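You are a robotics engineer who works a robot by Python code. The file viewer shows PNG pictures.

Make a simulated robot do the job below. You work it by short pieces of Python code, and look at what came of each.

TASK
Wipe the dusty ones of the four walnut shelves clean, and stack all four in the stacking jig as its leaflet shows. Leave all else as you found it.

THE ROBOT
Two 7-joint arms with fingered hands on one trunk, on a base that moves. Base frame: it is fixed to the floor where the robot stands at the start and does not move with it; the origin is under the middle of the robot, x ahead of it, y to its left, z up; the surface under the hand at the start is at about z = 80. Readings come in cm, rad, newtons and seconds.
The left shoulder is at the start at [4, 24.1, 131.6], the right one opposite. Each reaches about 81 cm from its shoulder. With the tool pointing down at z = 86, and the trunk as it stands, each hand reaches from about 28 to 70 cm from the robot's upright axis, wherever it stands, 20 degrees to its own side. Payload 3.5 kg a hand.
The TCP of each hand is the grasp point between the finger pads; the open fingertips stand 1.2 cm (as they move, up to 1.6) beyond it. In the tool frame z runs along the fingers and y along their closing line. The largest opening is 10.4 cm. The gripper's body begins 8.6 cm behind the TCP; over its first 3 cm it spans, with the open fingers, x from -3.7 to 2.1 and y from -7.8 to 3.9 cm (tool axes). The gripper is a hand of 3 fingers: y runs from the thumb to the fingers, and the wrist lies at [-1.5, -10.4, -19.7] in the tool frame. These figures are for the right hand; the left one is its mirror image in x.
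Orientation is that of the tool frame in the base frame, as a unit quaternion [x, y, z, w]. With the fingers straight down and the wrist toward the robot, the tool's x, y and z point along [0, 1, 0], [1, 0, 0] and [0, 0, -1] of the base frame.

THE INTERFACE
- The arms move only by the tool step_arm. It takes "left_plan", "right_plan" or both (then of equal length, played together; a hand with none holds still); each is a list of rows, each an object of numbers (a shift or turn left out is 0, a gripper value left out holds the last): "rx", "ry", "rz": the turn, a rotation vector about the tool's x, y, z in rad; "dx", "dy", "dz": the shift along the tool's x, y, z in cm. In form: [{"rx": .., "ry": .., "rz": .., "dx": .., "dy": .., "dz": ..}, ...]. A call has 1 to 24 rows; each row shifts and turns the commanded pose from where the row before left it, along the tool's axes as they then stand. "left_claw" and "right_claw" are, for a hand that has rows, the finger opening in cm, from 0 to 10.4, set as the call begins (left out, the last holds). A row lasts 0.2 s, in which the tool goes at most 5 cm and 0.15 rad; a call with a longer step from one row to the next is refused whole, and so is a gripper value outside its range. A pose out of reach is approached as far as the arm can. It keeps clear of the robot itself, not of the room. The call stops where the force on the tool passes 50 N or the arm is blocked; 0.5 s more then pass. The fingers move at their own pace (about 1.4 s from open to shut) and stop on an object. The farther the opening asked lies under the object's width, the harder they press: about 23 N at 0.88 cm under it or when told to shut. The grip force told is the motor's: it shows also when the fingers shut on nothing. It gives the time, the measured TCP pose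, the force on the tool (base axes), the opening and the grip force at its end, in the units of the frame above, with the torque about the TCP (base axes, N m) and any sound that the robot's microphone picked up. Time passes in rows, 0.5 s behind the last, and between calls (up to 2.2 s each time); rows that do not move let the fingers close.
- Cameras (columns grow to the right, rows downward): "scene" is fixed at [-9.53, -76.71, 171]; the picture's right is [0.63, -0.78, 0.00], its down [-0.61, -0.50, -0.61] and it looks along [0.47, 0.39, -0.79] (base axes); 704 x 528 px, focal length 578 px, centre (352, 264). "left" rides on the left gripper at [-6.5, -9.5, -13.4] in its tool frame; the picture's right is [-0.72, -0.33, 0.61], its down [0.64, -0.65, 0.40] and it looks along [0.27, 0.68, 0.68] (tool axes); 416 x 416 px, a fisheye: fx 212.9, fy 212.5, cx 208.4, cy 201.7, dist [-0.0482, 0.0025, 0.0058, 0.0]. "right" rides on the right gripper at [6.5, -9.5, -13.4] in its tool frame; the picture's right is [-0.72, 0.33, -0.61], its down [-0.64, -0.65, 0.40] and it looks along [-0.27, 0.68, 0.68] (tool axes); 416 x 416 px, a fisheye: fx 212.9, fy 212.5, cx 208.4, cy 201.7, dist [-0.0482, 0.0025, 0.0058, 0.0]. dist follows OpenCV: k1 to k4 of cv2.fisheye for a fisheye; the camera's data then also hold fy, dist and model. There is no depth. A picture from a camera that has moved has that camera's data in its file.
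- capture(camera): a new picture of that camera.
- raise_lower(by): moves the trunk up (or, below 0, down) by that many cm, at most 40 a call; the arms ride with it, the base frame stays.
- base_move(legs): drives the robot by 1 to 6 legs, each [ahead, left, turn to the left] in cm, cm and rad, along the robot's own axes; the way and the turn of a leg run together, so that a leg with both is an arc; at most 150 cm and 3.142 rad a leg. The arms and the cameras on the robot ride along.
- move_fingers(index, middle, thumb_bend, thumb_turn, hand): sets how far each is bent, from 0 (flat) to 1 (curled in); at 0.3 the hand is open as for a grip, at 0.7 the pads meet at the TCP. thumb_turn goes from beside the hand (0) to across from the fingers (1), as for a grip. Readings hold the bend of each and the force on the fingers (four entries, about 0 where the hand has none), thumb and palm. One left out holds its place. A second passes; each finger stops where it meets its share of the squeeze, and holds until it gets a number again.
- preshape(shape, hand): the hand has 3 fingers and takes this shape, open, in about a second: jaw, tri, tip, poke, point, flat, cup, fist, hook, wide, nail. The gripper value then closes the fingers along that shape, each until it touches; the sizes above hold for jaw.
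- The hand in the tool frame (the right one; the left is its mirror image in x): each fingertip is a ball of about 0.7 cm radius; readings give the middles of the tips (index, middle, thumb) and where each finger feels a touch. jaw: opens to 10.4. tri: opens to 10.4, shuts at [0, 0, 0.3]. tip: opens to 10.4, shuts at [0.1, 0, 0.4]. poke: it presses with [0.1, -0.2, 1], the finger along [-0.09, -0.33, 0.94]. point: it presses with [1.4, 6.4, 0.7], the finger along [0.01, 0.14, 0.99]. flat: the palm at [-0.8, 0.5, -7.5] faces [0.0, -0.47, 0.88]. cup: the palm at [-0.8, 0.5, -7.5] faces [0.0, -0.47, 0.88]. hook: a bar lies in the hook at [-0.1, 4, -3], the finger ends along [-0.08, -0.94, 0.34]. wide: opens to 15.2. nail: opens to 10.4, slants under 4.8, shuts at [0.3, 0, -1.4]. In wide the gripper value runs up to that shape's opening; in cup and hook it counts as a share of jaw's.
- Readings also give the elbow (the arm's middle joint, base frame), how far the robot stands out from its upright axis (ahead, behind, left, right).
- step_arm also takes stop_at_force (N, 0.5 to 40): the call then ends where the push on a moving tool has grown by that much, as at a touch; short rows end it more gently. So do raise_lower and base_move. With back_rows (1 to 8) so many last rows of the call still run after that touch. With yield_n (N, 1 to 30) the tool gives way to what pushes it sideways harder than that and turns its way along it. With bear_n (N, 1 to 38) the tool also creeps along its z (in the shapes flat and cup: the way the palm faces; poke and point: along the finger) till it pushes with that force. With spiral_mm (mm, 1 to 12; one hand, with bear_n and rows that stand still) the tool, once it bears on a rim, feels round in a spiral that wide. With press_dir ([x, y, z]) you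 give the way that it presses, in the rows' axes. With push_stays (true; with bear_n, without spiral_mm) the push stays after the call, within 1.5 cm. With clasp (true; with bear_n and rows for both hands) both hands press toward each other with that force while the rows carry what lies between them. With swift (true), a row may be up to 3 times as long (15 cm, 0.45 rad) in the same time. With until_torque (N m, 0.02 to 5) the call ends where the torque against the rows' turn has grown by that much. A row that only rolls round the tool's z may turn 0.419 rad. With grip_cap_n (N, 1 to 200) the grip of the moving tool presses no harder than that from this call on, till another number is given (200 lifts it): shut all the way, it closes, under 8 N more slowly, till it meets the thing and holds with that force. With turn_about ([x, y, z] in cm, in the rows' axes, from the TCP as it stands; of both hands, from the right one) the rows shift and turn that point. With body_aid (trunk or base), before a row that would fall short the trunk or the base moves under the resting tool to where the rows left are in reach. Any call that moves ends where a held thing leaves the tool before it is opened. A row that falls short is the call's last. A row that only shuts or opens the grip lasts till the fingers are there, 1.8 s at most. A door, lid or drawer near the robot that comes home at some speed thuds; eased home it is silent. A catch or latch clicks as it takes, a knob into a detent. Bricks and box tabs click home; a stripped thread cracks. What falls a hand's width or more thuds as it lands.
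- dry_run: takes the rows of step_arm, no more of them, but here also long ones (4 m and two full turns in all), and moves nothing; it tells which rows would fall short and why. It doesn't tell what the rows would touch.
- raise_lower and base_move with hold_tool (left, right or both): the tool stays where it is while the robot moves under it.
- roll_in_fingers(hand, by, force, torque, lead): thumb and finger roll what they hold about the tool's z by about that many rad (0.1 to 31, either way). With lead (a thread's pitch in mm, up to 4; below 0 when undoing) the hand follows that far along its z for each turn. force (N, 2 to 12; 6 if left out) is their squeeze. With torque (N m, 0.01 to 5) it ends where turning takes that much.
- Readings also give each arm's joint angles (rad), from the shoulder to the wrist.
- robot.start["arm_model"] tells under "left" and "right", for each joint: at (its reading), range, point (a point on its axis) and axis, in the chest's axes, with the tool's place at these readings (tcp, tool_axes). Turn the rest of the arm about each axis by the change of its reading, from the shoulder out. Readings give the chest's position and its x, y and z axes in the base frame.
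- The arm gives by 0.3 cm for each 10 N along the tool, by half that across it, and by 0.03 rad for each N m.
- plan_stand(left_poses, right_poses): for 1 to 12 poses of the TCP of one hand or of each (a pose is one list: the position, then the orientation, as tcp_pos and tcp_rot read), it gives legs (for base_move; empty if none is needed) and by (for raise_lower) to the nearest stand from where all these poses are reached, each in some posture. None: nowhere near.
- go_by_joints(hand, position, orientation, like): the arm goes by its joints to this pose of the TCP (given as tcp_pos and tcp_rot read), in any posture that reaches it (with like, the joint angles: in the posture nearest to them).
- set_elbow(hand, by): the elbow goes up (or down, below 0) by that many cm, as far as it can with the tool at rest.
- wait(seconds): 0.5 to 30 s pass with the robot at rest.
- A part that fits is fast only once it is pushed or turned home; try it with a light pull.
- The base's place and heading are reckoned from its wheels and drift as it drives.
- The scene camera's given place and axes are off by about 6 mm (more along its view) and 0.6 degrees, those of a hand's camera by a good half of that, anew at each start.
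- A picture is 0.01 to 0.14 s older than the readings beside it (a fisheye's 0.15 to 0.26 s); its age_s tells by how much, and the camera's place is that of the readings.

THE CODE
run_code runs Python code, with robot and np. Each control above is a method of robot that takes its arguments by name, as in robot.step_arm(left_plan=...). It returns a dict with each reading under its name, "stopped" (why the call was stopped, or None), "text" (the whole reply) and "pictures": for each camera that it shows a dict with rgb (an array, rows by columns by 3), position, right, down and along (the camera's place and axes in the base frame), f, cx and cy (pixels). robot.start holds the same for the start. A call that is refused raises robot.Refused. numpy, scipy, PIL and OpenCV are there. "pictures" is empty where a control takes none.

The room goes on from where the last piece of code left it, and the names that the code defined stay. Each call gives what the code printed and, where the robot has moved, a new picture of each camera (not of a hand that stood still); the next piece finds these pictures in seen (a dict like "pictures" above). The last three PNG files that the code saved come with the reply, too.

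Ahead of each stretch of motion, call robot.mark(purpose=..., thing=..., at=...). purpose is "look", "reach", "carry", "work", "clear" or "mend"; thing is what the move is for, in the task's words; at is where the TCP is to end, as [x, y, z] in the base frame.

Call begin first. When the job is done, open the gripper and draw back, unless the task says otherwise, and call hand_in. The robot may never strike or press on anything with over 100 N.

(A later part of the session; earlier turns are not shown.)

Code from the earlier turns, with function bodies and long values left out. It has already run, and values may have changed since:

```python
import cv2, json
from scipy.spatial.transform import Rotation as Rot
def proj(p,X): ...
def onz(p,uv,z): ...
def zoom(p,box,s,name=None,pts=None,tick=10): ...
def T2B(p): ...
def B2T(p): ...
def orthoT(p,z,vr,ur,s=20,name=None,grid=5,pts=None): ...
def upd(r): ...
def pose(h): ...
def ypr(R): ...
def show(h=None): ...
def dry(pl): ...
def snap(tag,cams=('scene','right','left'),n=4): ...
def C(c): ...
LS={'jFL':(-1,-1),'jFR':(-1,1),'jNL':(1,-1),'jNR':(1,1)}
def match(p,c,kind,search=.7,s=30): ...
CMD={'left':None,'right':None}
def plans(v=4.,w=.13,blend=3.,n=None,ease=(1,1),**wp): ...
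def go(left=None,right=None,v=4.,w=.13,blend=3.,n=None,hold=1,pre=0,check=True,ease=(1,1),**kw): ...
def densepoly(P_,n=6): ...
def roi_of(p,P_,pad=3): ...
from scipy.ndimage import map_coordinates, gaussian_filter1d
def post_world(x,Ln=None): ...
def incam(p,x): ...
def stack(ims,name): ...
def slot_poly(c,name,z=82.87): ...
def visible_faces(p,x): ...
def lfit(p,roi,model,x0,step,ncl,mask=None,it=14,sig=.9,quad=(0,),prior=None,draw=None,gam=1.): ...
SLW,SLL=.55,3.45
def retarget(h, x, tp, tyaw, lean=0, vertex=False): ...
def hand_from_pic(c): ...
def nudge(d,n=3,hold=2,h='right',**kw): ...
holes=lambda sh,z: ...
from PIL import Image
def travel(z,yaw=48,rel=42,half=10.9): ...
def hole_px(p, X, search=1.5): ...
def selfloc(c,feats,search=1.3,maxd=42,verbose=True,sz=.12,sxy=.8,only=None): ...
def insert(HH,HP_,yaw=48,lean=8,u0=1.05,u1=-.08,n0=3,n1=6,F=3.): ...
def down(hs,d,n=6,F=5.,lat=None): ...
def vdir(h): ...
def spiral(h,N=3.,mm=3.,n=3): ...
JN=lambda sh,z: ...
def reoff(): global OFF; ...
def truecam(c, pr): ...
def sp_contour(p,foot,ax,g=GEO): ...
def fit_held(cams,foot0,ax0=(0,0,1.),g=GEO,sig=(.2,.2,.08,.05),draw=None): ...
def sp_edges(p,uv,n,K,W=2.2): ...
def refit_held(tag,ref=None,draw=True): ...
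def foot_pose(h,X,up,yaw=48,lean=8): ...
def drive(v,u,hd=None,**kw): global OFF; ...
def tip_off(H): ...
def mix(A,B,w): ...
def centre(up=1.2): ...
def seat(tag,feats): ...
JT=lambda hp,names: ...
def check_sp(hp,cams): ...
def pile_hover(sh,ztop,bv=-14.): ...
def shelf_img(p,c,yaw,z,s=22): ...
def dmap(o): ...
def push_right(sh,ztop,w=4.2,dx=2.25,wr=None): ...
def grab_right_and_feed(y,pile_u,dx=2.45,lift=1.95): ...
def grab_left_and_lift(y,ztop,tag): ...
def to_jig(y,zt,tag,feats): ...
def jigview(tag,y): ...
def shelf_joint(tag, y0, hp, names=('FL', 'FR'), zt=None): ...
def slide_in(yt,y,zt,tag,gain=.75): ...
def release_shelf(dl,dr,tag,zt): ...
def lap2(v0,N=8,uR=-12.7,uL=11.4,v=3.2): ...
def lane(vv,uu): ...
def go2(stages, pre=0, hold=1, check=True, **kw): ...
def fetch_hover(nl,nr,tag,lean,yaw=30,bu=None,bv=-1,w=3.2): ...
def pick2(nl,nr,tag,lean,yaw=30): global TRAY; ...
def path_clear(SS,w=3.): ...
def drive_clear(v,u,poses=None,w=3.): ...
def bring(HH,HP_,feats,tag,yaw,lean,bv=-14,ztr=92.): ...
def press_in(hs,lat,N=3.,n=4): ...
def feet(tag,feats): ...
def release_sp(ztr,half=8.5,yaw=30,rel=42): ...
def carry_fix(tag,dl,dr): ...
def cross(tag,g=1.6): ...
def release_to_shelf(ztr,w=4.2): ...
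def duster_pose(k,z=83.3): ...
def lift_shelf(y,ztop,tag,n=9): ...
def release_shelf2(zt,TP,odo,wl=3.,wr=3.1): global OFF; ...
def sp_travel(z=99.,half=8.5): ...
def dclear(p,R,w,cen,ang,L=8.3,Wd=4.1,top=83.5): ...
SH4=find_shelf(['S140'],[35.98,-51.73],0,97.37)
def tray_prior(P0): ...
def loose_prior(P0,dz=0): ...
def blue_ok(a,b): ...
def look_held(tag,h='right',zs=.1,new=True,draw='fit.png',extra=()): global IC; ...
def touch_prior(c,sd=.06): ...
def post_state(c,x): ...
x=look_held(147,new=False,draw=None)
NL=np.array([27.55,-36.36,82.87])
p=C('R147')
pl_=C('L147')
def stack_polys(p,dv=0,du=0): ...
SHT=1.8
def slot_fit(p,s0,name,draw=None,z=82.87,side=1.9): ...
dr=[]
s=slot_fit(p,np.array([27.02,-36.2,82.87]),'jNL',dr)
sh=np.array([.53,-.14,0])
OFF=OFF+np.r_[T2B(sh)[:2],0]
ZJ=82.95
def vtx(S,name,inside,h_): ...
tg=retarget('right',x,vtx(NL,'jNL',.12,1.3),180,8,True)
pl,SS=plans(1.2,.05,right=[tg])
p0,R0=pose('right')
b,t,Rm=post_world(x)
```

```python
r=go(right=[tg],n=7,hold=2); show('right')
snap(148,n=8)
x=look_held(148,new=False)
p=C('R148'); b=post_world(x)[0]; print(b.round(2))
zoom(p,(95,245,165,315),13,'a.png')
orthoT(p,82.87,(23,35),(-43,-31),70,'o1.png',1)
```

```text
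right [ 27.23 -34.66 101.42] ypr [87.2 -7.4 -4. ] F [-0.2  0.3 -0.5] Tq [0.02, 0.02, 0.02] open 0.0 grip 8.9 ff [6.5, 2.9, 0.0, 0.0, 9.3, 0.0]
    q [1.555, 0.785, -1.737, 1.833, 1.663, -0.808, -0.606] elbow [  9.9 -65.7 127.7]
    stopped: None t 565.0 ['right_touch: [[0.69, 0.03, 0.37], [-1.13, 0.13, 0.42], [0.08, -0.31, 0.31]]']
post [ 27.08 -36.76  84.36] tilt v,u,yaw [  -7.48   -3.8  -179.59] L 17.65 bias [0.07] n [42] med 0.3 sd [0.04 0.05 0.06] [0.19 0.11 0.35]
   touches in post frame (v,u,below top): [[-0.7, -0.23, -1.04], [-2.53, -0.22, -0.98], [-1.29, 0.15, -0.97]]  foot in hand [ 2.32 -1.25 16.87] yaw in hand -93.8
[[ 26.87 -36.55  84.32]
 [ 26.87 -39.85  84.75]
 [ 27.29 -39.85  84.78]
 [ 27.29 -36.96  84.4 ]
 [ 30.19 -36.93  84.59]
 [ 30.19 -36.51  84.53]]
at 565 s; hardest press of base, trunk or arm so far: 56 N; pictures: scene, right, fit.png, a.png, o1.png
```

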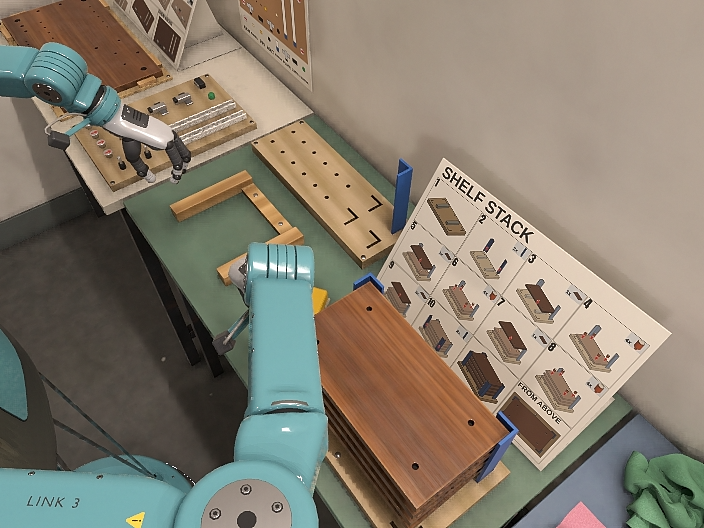

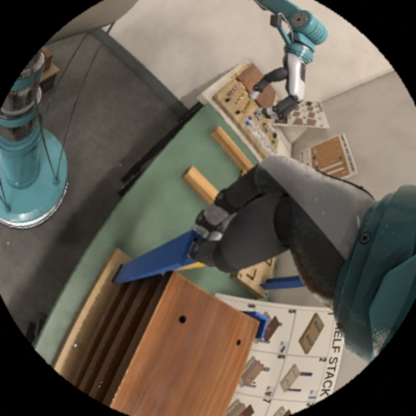

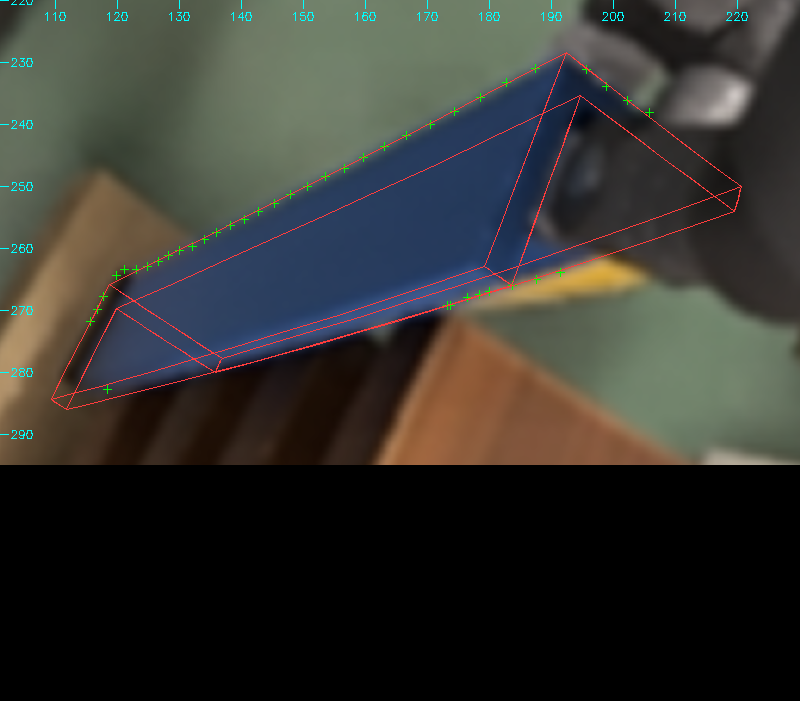

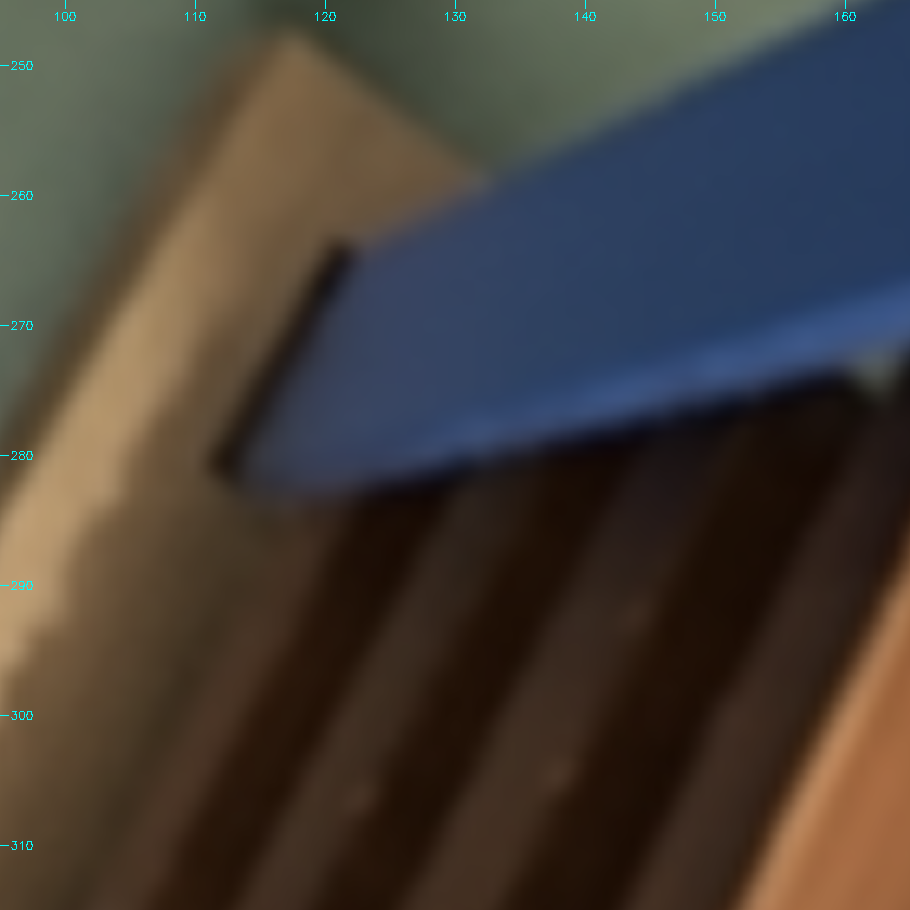

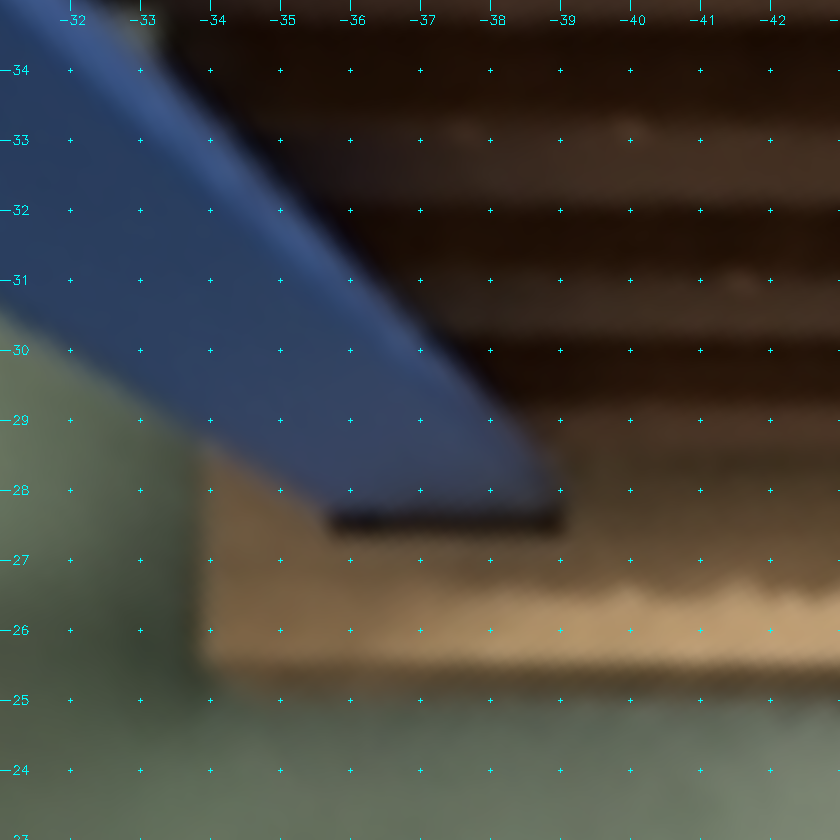

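```python
def blue_ok(a,b):
    ib=lambda c:c[2]>c[0]*1.25 and c[2]>c[1]*1.1 and c[2]>45
    return ib(a) and not ib(b)
def foot_fit2(p,xp,sl,name,draw=None,z=82.87):
    sv,su=LS[name]; b=post_world(xp)[0]; sp=slot_poly(sl,name,z); roi=roi_of(p,np.vstack([b,sp]),6)
    m=np.zeros((roi[3]-roi[1],roi[2]-roi[0]),np.uint8)
    reg=[(sl[0]+a*sv,sl[1]+b_*su,z) for a,b_ in ((-.9,-1.2),(-.9,3.9),(.9,3.9),(1.6,2.),(1.6,-1.2))]
    cv2.fillPoly(m,[np.round(proj(p,T2B(densepoly(reg,3)))-roi[:2]).astype(np.int32)],1)
    def model(y):
        xx=np.array(xp[:6]); xx[:2]=y[:2]; xx[5]=y[2]
        return [(slot_poly(y[3:5],name,z),1)]+visible_faces(p,xx)
    y,rms=lfit(p,roi,model,np.r_[xp[:2],xp[5],sl[:2]],[.03,.03,.015,.03,.03],8,m,draw=draw,prior=lambda y:[(y[2]-xp[5])/.02])
    print('foot',y[:2].round(3),'z',round(xp[2],2),'yaw',np.degrees(y[2]).round(2),'slot',y[3:].round(3),'foot-slot',(y[:2]-y[3:]).round(3),'rms',round(rms,3))
    xx=np.array(xp); xx[:2]=y[:2]; xx[5]=y[2]; return xx,np.r_[y[3:],z]
IC=incam(C('R147'),look_held(147,new=False,draw=None))
x=look_held(148,new=False)
dr=[]
for z in (82.87,83.07):
    xf,s=foot_fit2(p,x,np.array([27.6,-35.95,z]),'jNL',dr,z=z); b=post_world(xf)[0]
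    print(z,'inside by',((b[0]-s)[:2]*LS['jNL']+SLW/2).round(2),'gap',(b[0,2]-z).round(2))
stack(dr,'o1.png')
for z in (97.37,97.55):
    for n,X,k in holes(SH4,z):
        uv=proj(p,T2B(X))
        if np.hypot(*(uv-[208,202]))<200:
            q,sc=match(p,X,'hole',2.); print(z,n,(q-X).round(2),round(sc,2))
print(hand_from_pic('R148')[0].round(2),ypr(hand_from_pic('R148')[1]).round(2))
```

```text
post [ 23.55 -32.19  85.04] tilt v,u,yaw [  -1.1     1.32 -178.93] L 17.65 bias [-0.07] n [83] med 0.32 sd [0.02 0.03 0.05] [0.12 0.08 0.17]
   touches in post frame (v,u,below top): [[-0.66, -0.27, -1.12], [-2.47, -0.31, -1.09], [-1.23, 0.24, -1.04]]  foot in hand [ 1.82 -0.62 16.91] yaw in hand -93.2
post [ 27.57 -35.97  84.34] tilt v,u,yaw [  -4.75   -5.5  -180.15] L 17.65 bias [-0.01] n [84] med 0.29 sd [0.03 0.04 0.06] [0.12 0.09 0.14]
   touches in post frame (v,u,below top): [[-0.69, -0.25, -1.09], [-2.52, -0.25, -1.09], [-1.28, 0.12, -1.02]]  foot in hand [ 1.86 -0.44 16.9 ] yaw in hand -92.9
foot [ 27.581 -35.973] z 84.34 yaw -179.85 slot [ 27.607 -35.934] foot-slot [-0.025 -0.039] rms 2.345
82.87 inside by [0.04 0.11] gap 1.43
foot [ 27.571 -35.957] z 84.34 yaw -179.62 slot [ 27.545 -35.958] foot-slot [0.026 0.001] rms 2.318
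83.07 inside by [0.09 0.07] gap 1.23
97.37 FL [0.31 0.23 0.  ] 0.97
97.37 NL [0.22 0.22 0.  ] 0.98
97.55 FL [0.08 0.2  0.  ] 0.97
97.55 NL [0.09 0.2  0.  ] 0.98
[ 27.32 -34.39 101.26] [87.32 -7.43 -3.83]
at 565 s; hardest press of base, trunk or arm so far: 56 N; pictures: fit.png, o1.png
```

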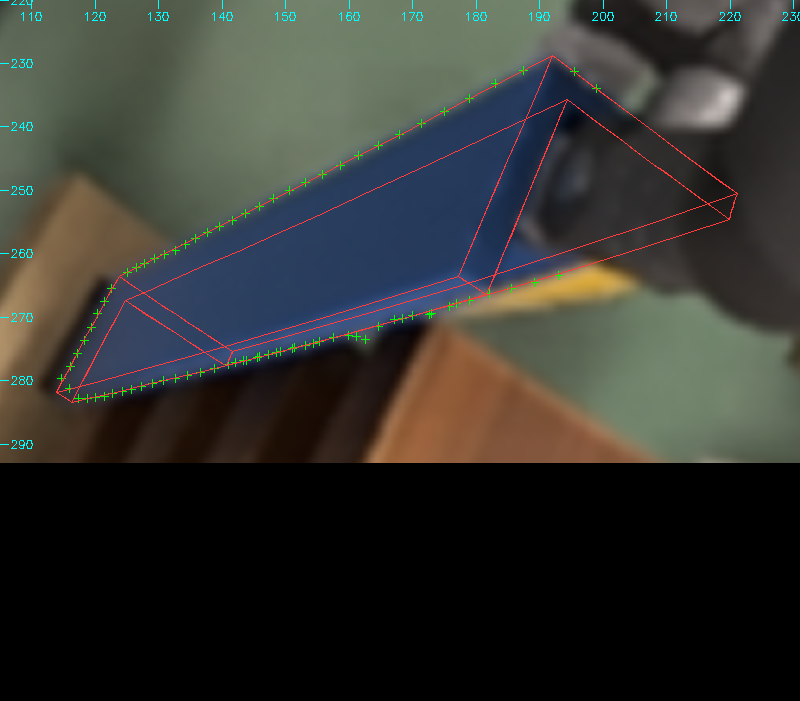

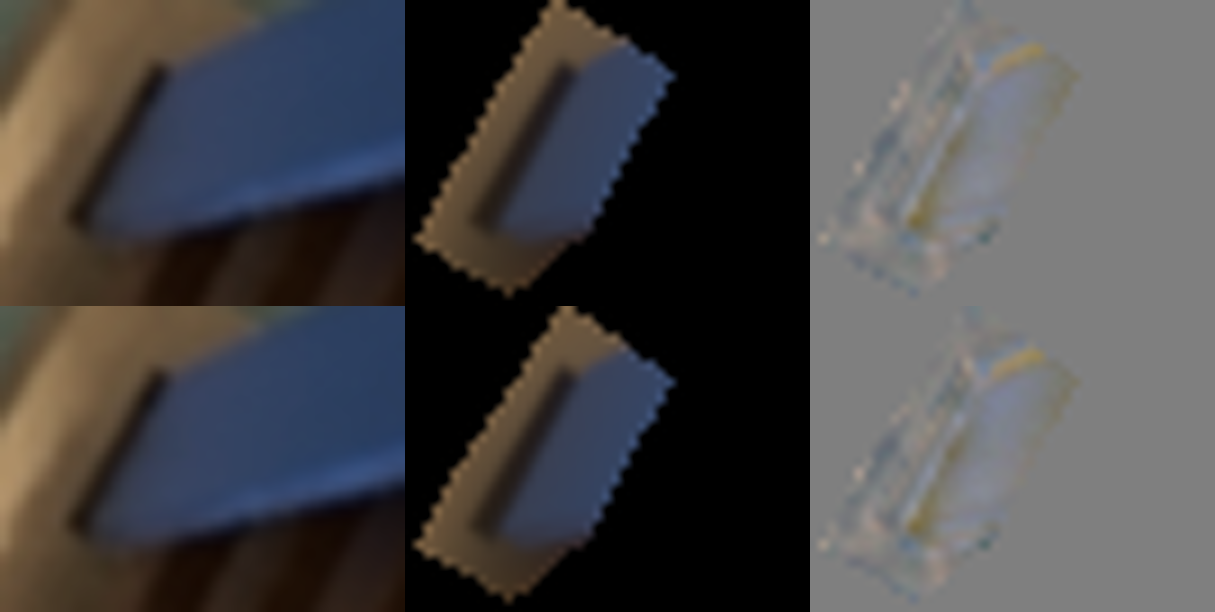

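```python
def look_in(tag,s0,name,h='right',z=83.05,new=True):
    if new: snap(tag,(h,),8)
    x=look_held(tag,h,zs=.05,new=False); p=C(h[0].upper()+str(tag)); dr=[]
    xf,s=foot_fit2(p,x,np.r_[s0[:2],z],name,dr,z=z); b=post_world(xf)[0]; stack(dr,'o1.png')
    print('inside by',((b[0]-s)[:2]*LS[name]+SLW/2).round(2),'gap',(b[0,2]-z).round(2),'ends',(b[[1,5],2]-z).round(2)); return xf,s
r=nudge((.09,-.09,-1.22),n=4); show('right')
xf,s=look_in(149,s,'jNL')
zoom(C('R149'),(95,245,165,315),13,'a.png')
```

```text
right [ 27.42 -34.58 100.07] ypr [87.2 -7.4 -4. ] F [-0.5  0.4 -1. ] Tq [-0.01, 0.04, 0.01] open 0.0 grip 9.3 ff [6.4, 2.8, 0.0, 0.0, 9.2, 0.0]
    q [1.529, 0.78, -1.744, 1.817, 1.651, -0.791, -0.618] elbow [ 10.  -65.8 127.2]
    stopped: None t 566.3 ['right_touch: [[0.73, 0.07, 0.39], [-1.23, 0.2, 0.38], [0.12, -0.41, 0.35]]']
post [ 27.67 -36.23  83.1 ] tilt v,u,yaw [ -4.83  -5.29 179.65] L 17.65 bias [-0.03] n [84] med 0.4 sd [0.03 0.04 0.04] [0.15 0.11 0.15]
   touches in post frame (v,u,below top): [[-0.65, -0.29, -1.11], [-2.61, -0.33, -1.04], [-1.23, 0.22, -1.06]]  foot in hand [ 1.93 -0.42 16.89] yaw in hand -92.7
foot [ 27.898 -36.019] z 83.1 yaw 178.81 slot [ 27.686 -36.204] foot-slot [0.212 0.184] rms 3.217
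inside by [ 0.28 -0.12] gap 0.02 ends [0.29 0.33]
at 566 s; hardest press of base, trunk or arm so far: 56 N; pictures: scene, right, fit.png, o1.png, a.png
```

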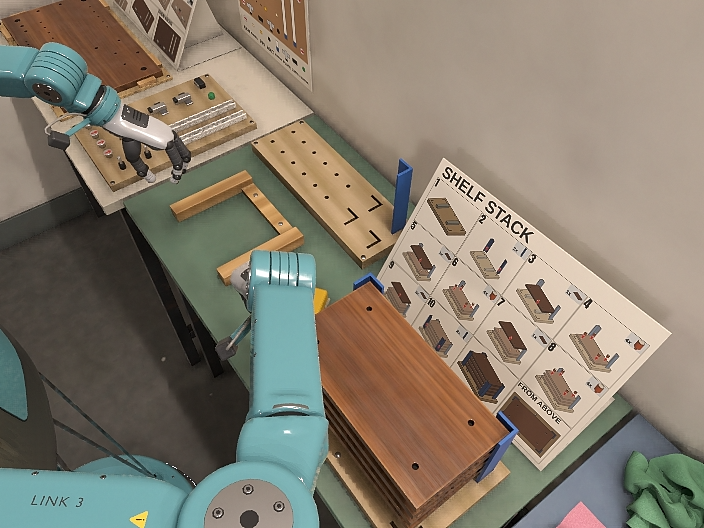

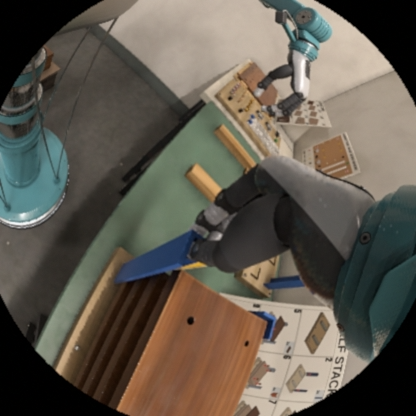

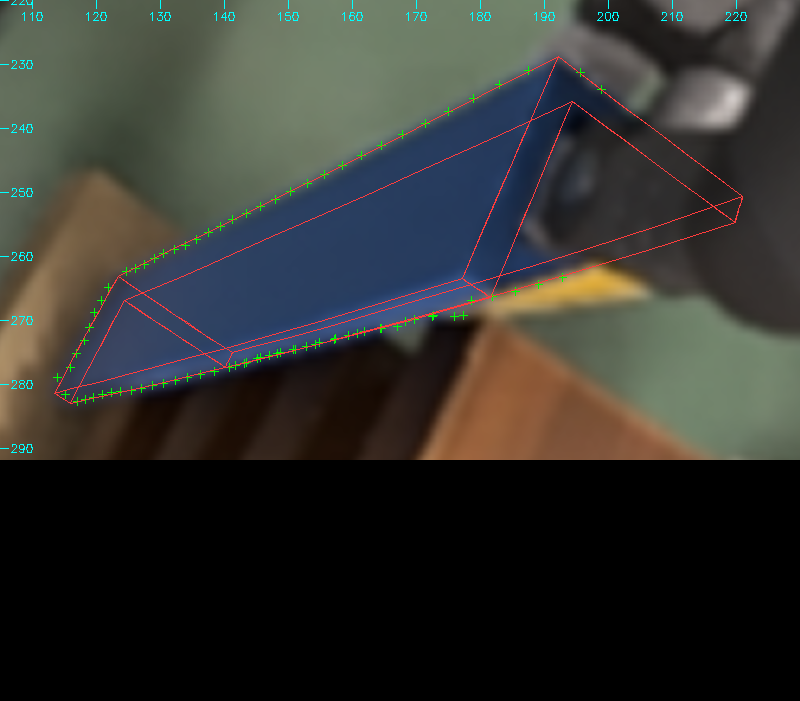

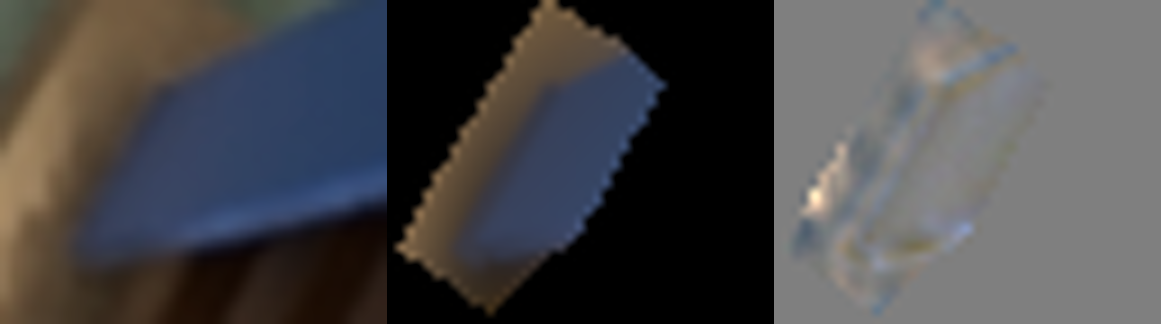

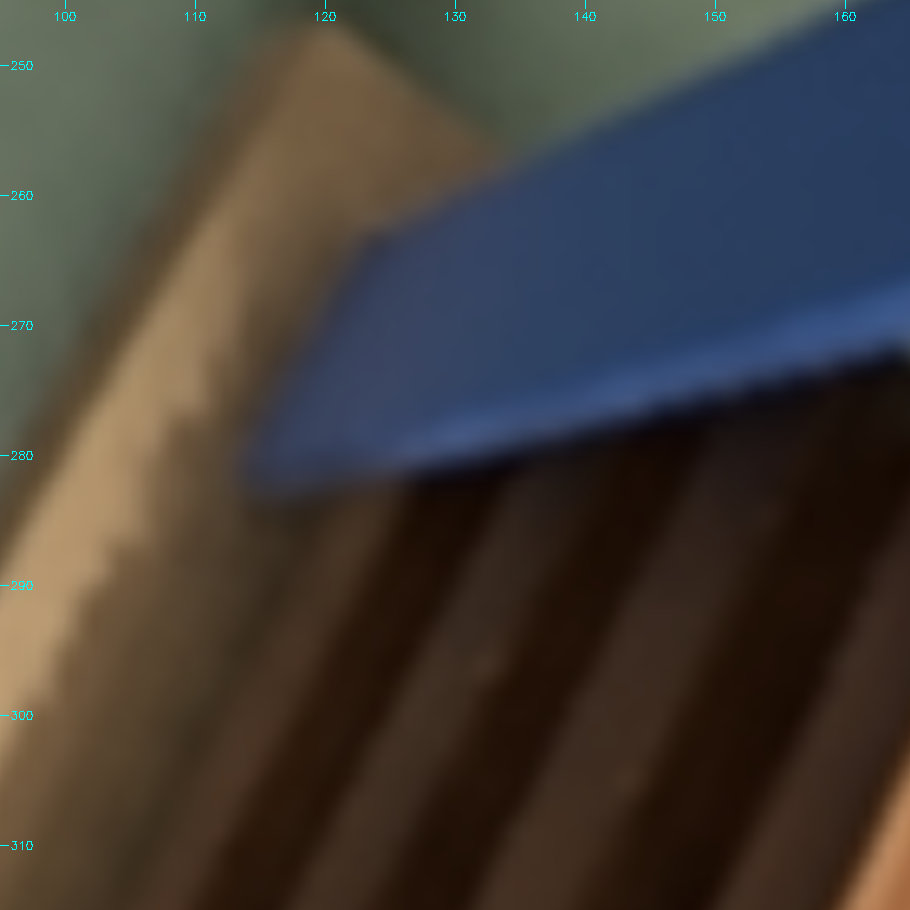

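```python
def prof_edge(p,z,line,rng,axis,pol):
    # axis 0: edge at const v, line=(u0,u1); returns position of strongest gradient of sign pol in brightness
    t=np.linspace(*line,30); k=np.arange(rng[0],rng[1],.02)
    X=np.zeros((len(k),30,3)); X[...,axis]=k[:,None]; X[...,1-axis]=t[None]; X[...,2]=z
    uv=proj(p,T2B(X)); L_=p['rgb'].astype(float); pr=map_coordinates(L_[...,0],[uv[...,1],uv[...,0]],order=3).mean(1)
    g=gaussian_filter1d(pr,3,order=1)*pol; j=int(np.argmax(g[5:-5]))+5; dj=.5*(g[j-1]-g[j+1])/(g[j-1]-2*g[j]+g[j+1]); return k[j]+dj*.02
def jig_ref(c,z=83.05):
    p=C(c); return np.array([prof_edge(p,z,(-35.5,-39.5),(25.25,26.),0,1),prof_edge(p,z,(25.9,27.6),(-34.6,-33.4),1,-1)])
for c in ('R148','R149'): print(c,jig_ref(c).round(3))
S148=np.array([27.55,-35.957]); JO=S148-jig_ref('R148')
s=np.r_[jig_ref('R149')+JO,83.05]; x=look_held(149,new=False,draw=None,zs=.05); b=post_world(x)[0]
print('slot',s.round(2),'inside by',((b[0]-s)[:2]*LS['jNL']+SLW/2).round(2),(b[[0,1,5],2]-83.05).round(2))
a=orthoT(C('R148'),83.05,(24.5,30),(-41,-33),90,None,1); b_=orthoT(C('R149'),83.05,(24.5,30),(-41,-33),90,None,1); Image.fromarray(np.vstack([a,b_])).save('a.png')
snap(149,('left',),8); zoom(C('L149'),(290,60,380,130),10,'o1.png')
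```

```text
R148 [ 25.502 -33.936]
R149 [ 25.684 -34.163]
post [ 27.67 -36.23  83.1 ] tilt v,u,yaw [ -4.83  -5.29 179.65] L 17.65 bias [-0.03] n [84] med 0.4 sd [0.03 0.04 0.04] [0.15 0.11 0.15]
   touches in post frame (v,u,below top): [[-0.65, -0.29, -1.11], [-2.61, -0.33, -1.03], [-1.23, 0.22, -1.06]]  foot in hand [ 1.93 -0.42 16.89] yaw in hand -92.7
slot [ 27.73 -36.18  83.05] inside by [0.01 0.11] [0.01 0.29 0.32]
at 566 s; hardest press of base, trunk or arm so far: 56 N; pictures: a.png, o1.png
```

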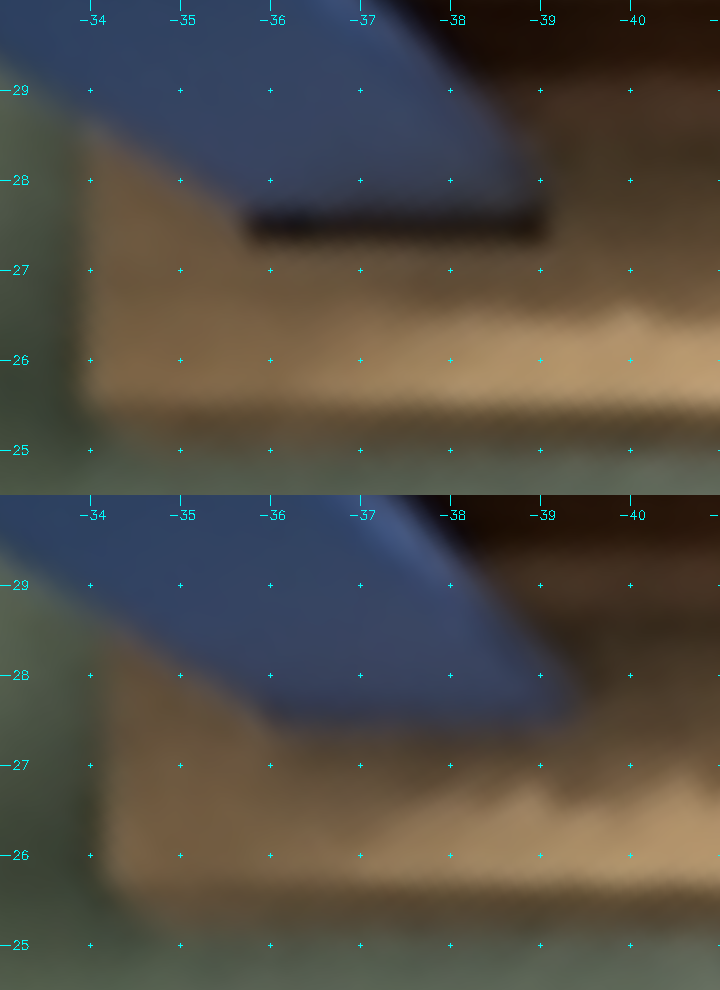

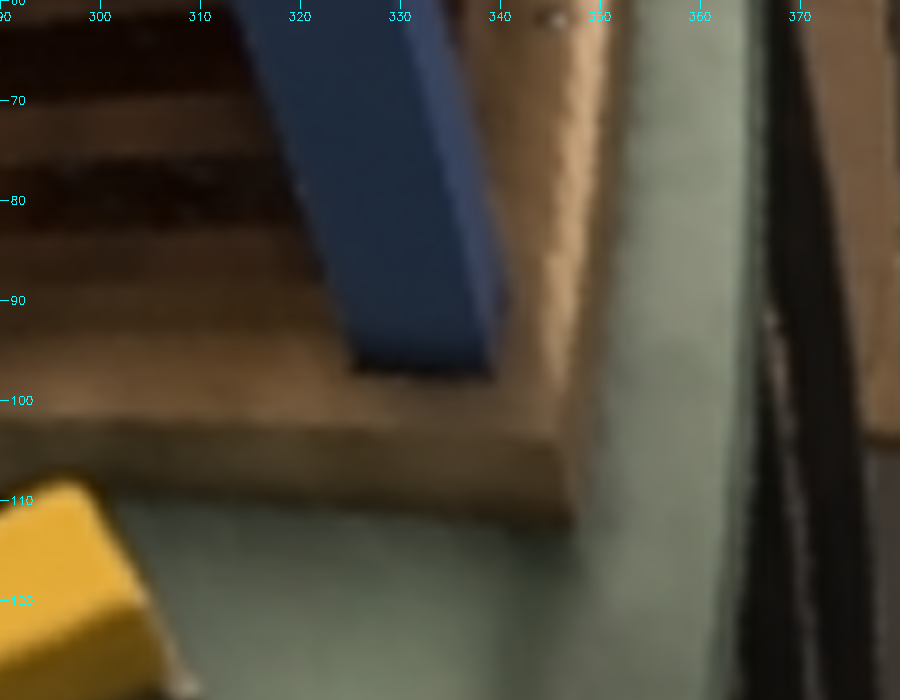

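```python
def look_in(tag,name='jNL',h='right',z=83.05,new=True,ref=None):
    if new: snap(tag,('right','left'),8)
    c=h[0].upper()+str(tag); x=look_held(tag,h,zs=.05,new=False); s=np.r_[(ref or jig_ref)(c)+JO,z]; b=post_world(x)[0]
    print('slot',s.round(2),'inside by',((b[0]-s)[:2]*LS[name]+SLW/2).round(2),'z vertex, ends',(b[[0,1,5],2]-z).round(2)); return x,s
r=nudge((.13,-.02,-.05),n=2); show('right')
x,s=look_in(150)
a=orthoT(C('R150'),83.05,(24.5,30),(-41,-33),110,'a.png',1); zoom(C('L150'),(310,75,360,115),16,'o1.png')
```

```text
right [ 27.59 -34.53 100.21] ypr [87.2 -7.4 -4. ] F [-1.4  0.2 -0.4] Tq [0.05, 0.0, 0.01] open 0.0 grip 9.1 ff [6.5, 2.8, 0.1, 0.0, 9.4, 0.0]
    q [1.527, 0.777, -1.742, 1.81, 1.653, -0.791, -0.623] elbow [ 10.1 -65.8 126.8]
    stopped: None t 567.2 ['right_touch: [[0.71, 0.07, 0.42], [-1.11, 0.19, 0.38], [0.08, -0.41, 0.29]]']
post [ 27.96 -35.88  83.04] tilt v,u,yaw [ -4.3   -5.8  179.82] L 17.65 bias [-0.03] n [79] med 0.31 sd [0.02 0.03 0.04] [0.11 0.08 0.14]
   touches in post frame (v,u,below top): [[-0.68, -0.28, -1.15], [-2.5, -0.32, -1.06], [-1.28, 0.23, -1.0]]  foot in hand [ 1.78 -0.26 16.9 ] yaw in hand -92.7
slot [ 27.64 -35.99  83.05] inside by [ 0.38 -0.05] z vertex, ends [-0.05  0.2   0.29]
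at 567 s; hardest press of base, trunk or arm so far: 56 N; pictures: scene, fit.png, a.png, o1.png
```

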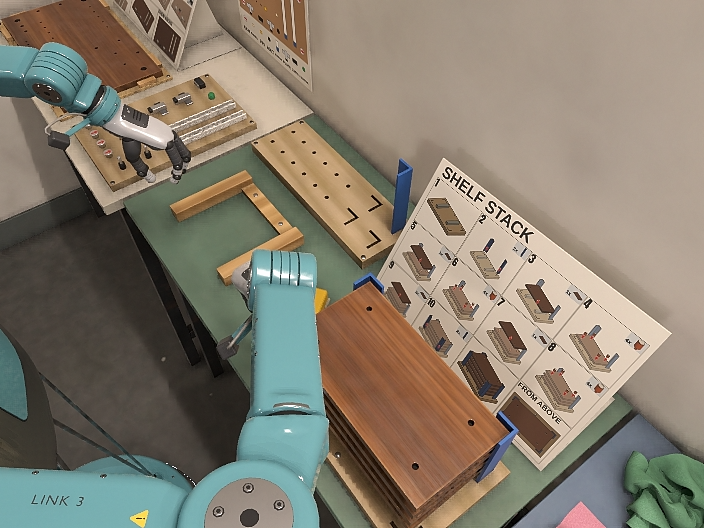

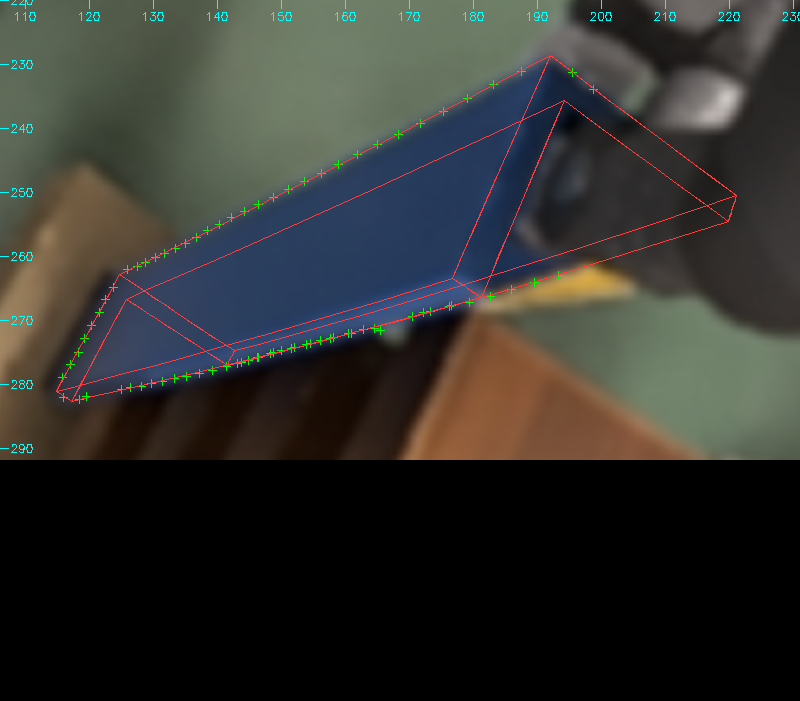

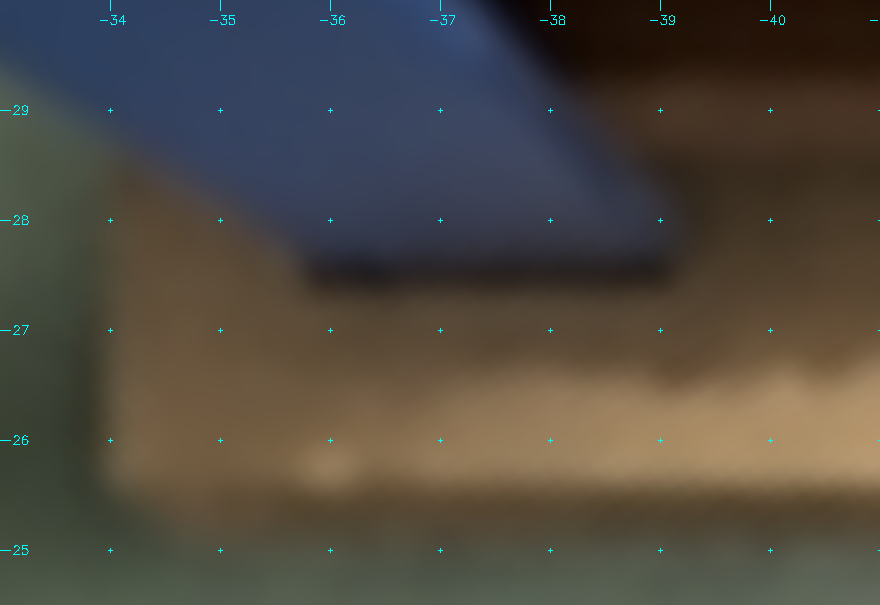

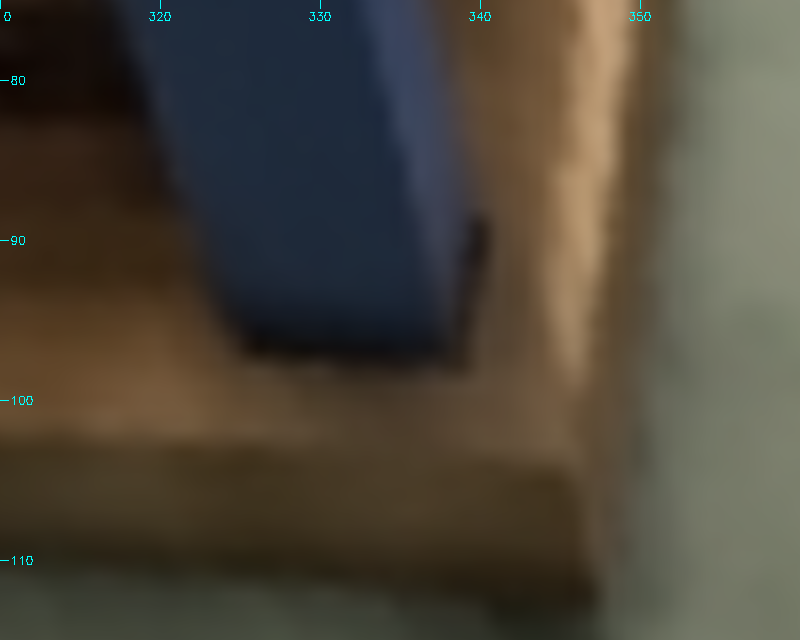

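```python
snap(151,('right','left'),12)
x,s=look_in(151,new=False)
def two_view(tag,x,s,name,ho,hh,s_o=None,zs=(-.15,0,.15,.3,.45),regs=None):
    # the foot's offset from the slot in the observer's picture, for several assumed gaps
    p=C(ho[0].upper()+str(tag)); out=[]; dr=[]
    for g in zs:
        xx=np.array(x[:6]); b=post_world(xx)[0]; xx[2]+=82.87+g-b[0,2]
        so=np.r_[s_o[:2],82.87]; xx[:2]+=so[:2]-s[:2]
        sv,su=LS[name]; sp=slot_poly(so,name); roi=roi_of(p,np.vstack([post_world(xx)[0],sp]),5)
        m=np.zeros((roi[3]-roi[1],roi[2]-roi[0]),np.uint8)
        for P_ in (post_world(xx)[0],sp): cv2.fillPoly(m,[np.round(proj(p,T2B(P_))-roi[:2]).astype(np.int32)],1)
        m=cv2.dilate(m,cv2.getStructuringElement(cv2.MORPH_ELLIPSE,(7,7)))
        def model(y):
            x2=np.array(xx); x2[:2]=y[:2]; return [(slot_poly(y[2:4],name),1)]+visible_faces(p,x2)
        y,rms=lfit(p,roi,model,np.r_[xx[:2],so[:2]],[.04,.06,.04,.06],8,m,draw=dr)
        x2=np.array(xx); x2[:2]=y[:2]; b=post_world(x2)[0]
        print('gap',g,'inside',((b[0,:2]-y[2:4])*LS[name]+SLW/2).round(2),'slot',y[2:].round(2),'rms',round(rms,2),'slot col',lfit.col[1].round())
    stack(dr,'o2.png')
pl_=C('L151'); q=B2T(onz(pl_,np.array([338.6,97.6]),82.87)); print(q)
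two_view(151,x,s,'jNL','left','right',q+[.25,-.3,0])
zoom(C('L151'),(310,75,360,115),16,'a.png')
```

```text
post [ 27.96 -35.88  83.04] tilt v,u,yaw [ -4.3   -5.81 179.83] L 17.65 bias [-0.03] n [79] med 0.31 sd [0.02 0.03 0.04] [0.12 0.08 0.14]
   touches in post frame (v,u,below top): [[-0.68, -0.28, -1.14], [-2.5, -0.32, -1.06], [-1.28, 0.23, -1.0]]  foot in hand [ 1.78 -0.26 16.9 ] yaw in hand -92.7
slot [ 27.64 -35.99  83.05] inside by [ 0.38 -0.05] z vertex, ends [-0.05  0.2   0.29]
[ 27.53118314 -35.96018592  82.87      ]
gap -0.15 inside [0.32 0.46] slot [ 27.73 -36.09] rms 2.38 slot col [ -9. -17. -19.]
gap 0 inside [0.27 0.29] slot [ 27.72 -36.07] rms 2.35 slot col [-20. -23. -25.]
gap 0.15 inside [0.21 0.18] slot [ 27.74 -36.09] rms 2.46 slot col [-22. -22. -20.]
gap 0.3 inside [0.2  0.13] slot [ 27.72 -36.11] rms 2.46 slot col [-20. -20. -15.]
gap 0.45 inside [0.18 0.15] slot [ 27.73 -36.14] rms 2.57 slot col [-9.  5. 21.]
at 567 s; hardest press of base, trunk or arm so far: 56 N; pictures: fit.png, o2.png, a.png
```

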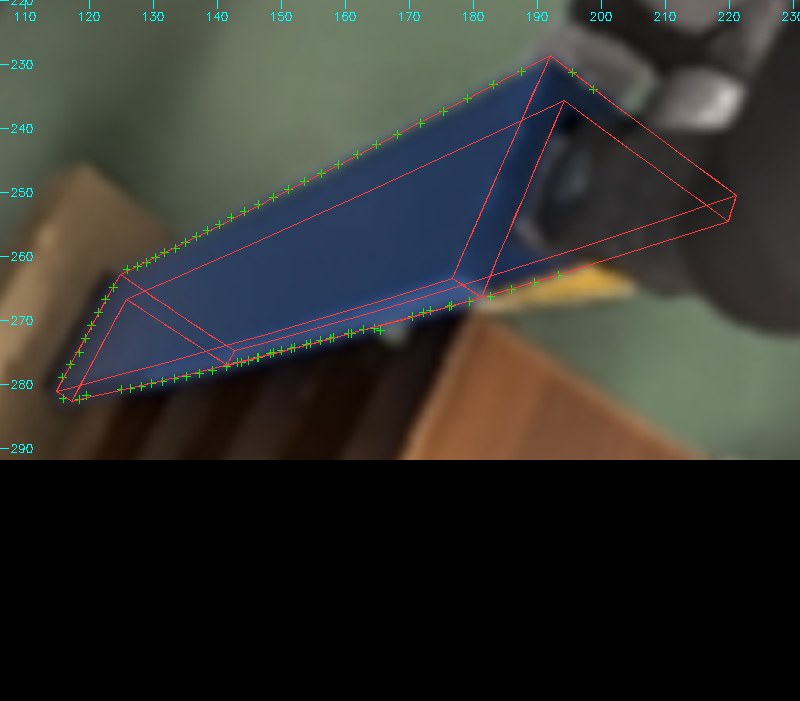

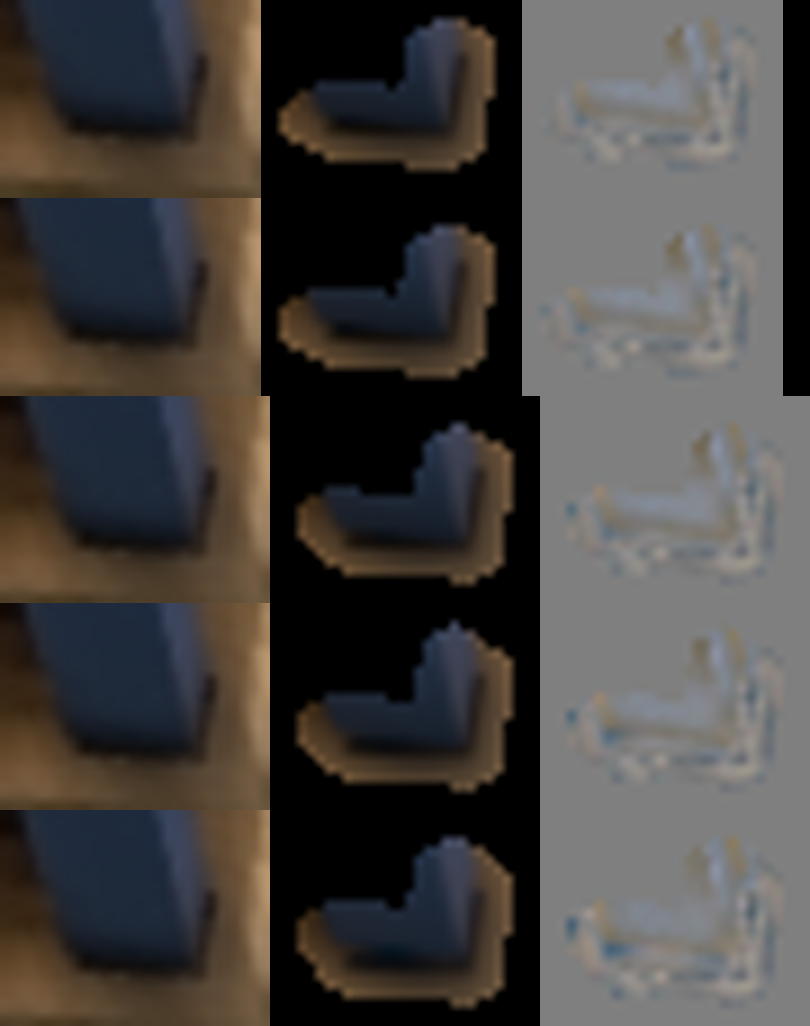

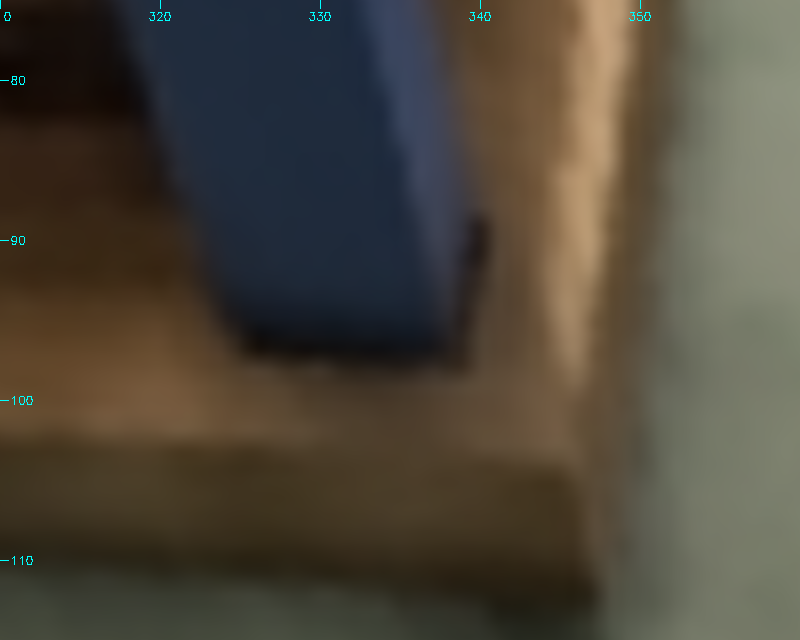

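```python
def steps(h,ds,hold=2,**kw):
    R0=pose(h)[1]; rows=[dict(zip(('dx','dy','dz'),map(float,R0.T@np.array(d,float)))) for d in ds]+[{'dx':0.}]*hold
    CMD[h]=None; return upd(robot.step_arm(**{h+'_plan':rows},**kw))
r=steps('right',[(-.1,-.06,-.08),(-.02,-.02,-.12),(0,0,-.12),(-.03,.03,-.1)]); show('right')
x,s=look_in(152)
a=orthoT(C('R152'),83.05,(24.5,30),(-41,-33),110,'a.png',1); zoom(C('L152'),(310,75,360,115),16,'o1.png')
```

```text
right [ 27.52 -34.62  99.7 ] ypr [87.4 -7.4 -4. ] F [ 0.1 -0.2  1.3] Tq [0.0, 0.07, 0.01] open 0.02 grip 9.0 ff [6.1, 3.3, 0.0, 0.0, 9.1, 0.0]
    q [1.52, 0.778, -1.744, 1.81, 1.648, -0.785, -0.627] elbow [  9.8 -65.3 126.8]
    stopped: None t 568.5 ['right_touch: [[0.59, 0.13, 0.36], [-1.18, 0.24, 0.41], [0.02, -0.42, 0.27]]']
post [ 27.42 -36.21  82.75] tilt v,u,yaw [ -5.43  -4.62 179.91] L 17.65 bias [0.52] n [75] med 0.28 sd [0.03 0.04 0.06] [0.15 0.1  0.18]
   touches in post frame (v,u,below top): [[-0.8, -0.22, -1.12], [-2.57, -0.24, -1.09], [-1.33, 0.36, -1.02]]  foot in hand [ 2.12 -0.5  16.83] yaw in hand -93.0
slot [ 27.56 -36.08  83.05] inside by [-0.08  0.2 ] z vertex, ends [-0.33 -0.02 -0.06]
at 569 s; hardest press of base, trunk or arm so far: 56 N; pictures: scene, right, fit.png, a.png, o1.png
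```

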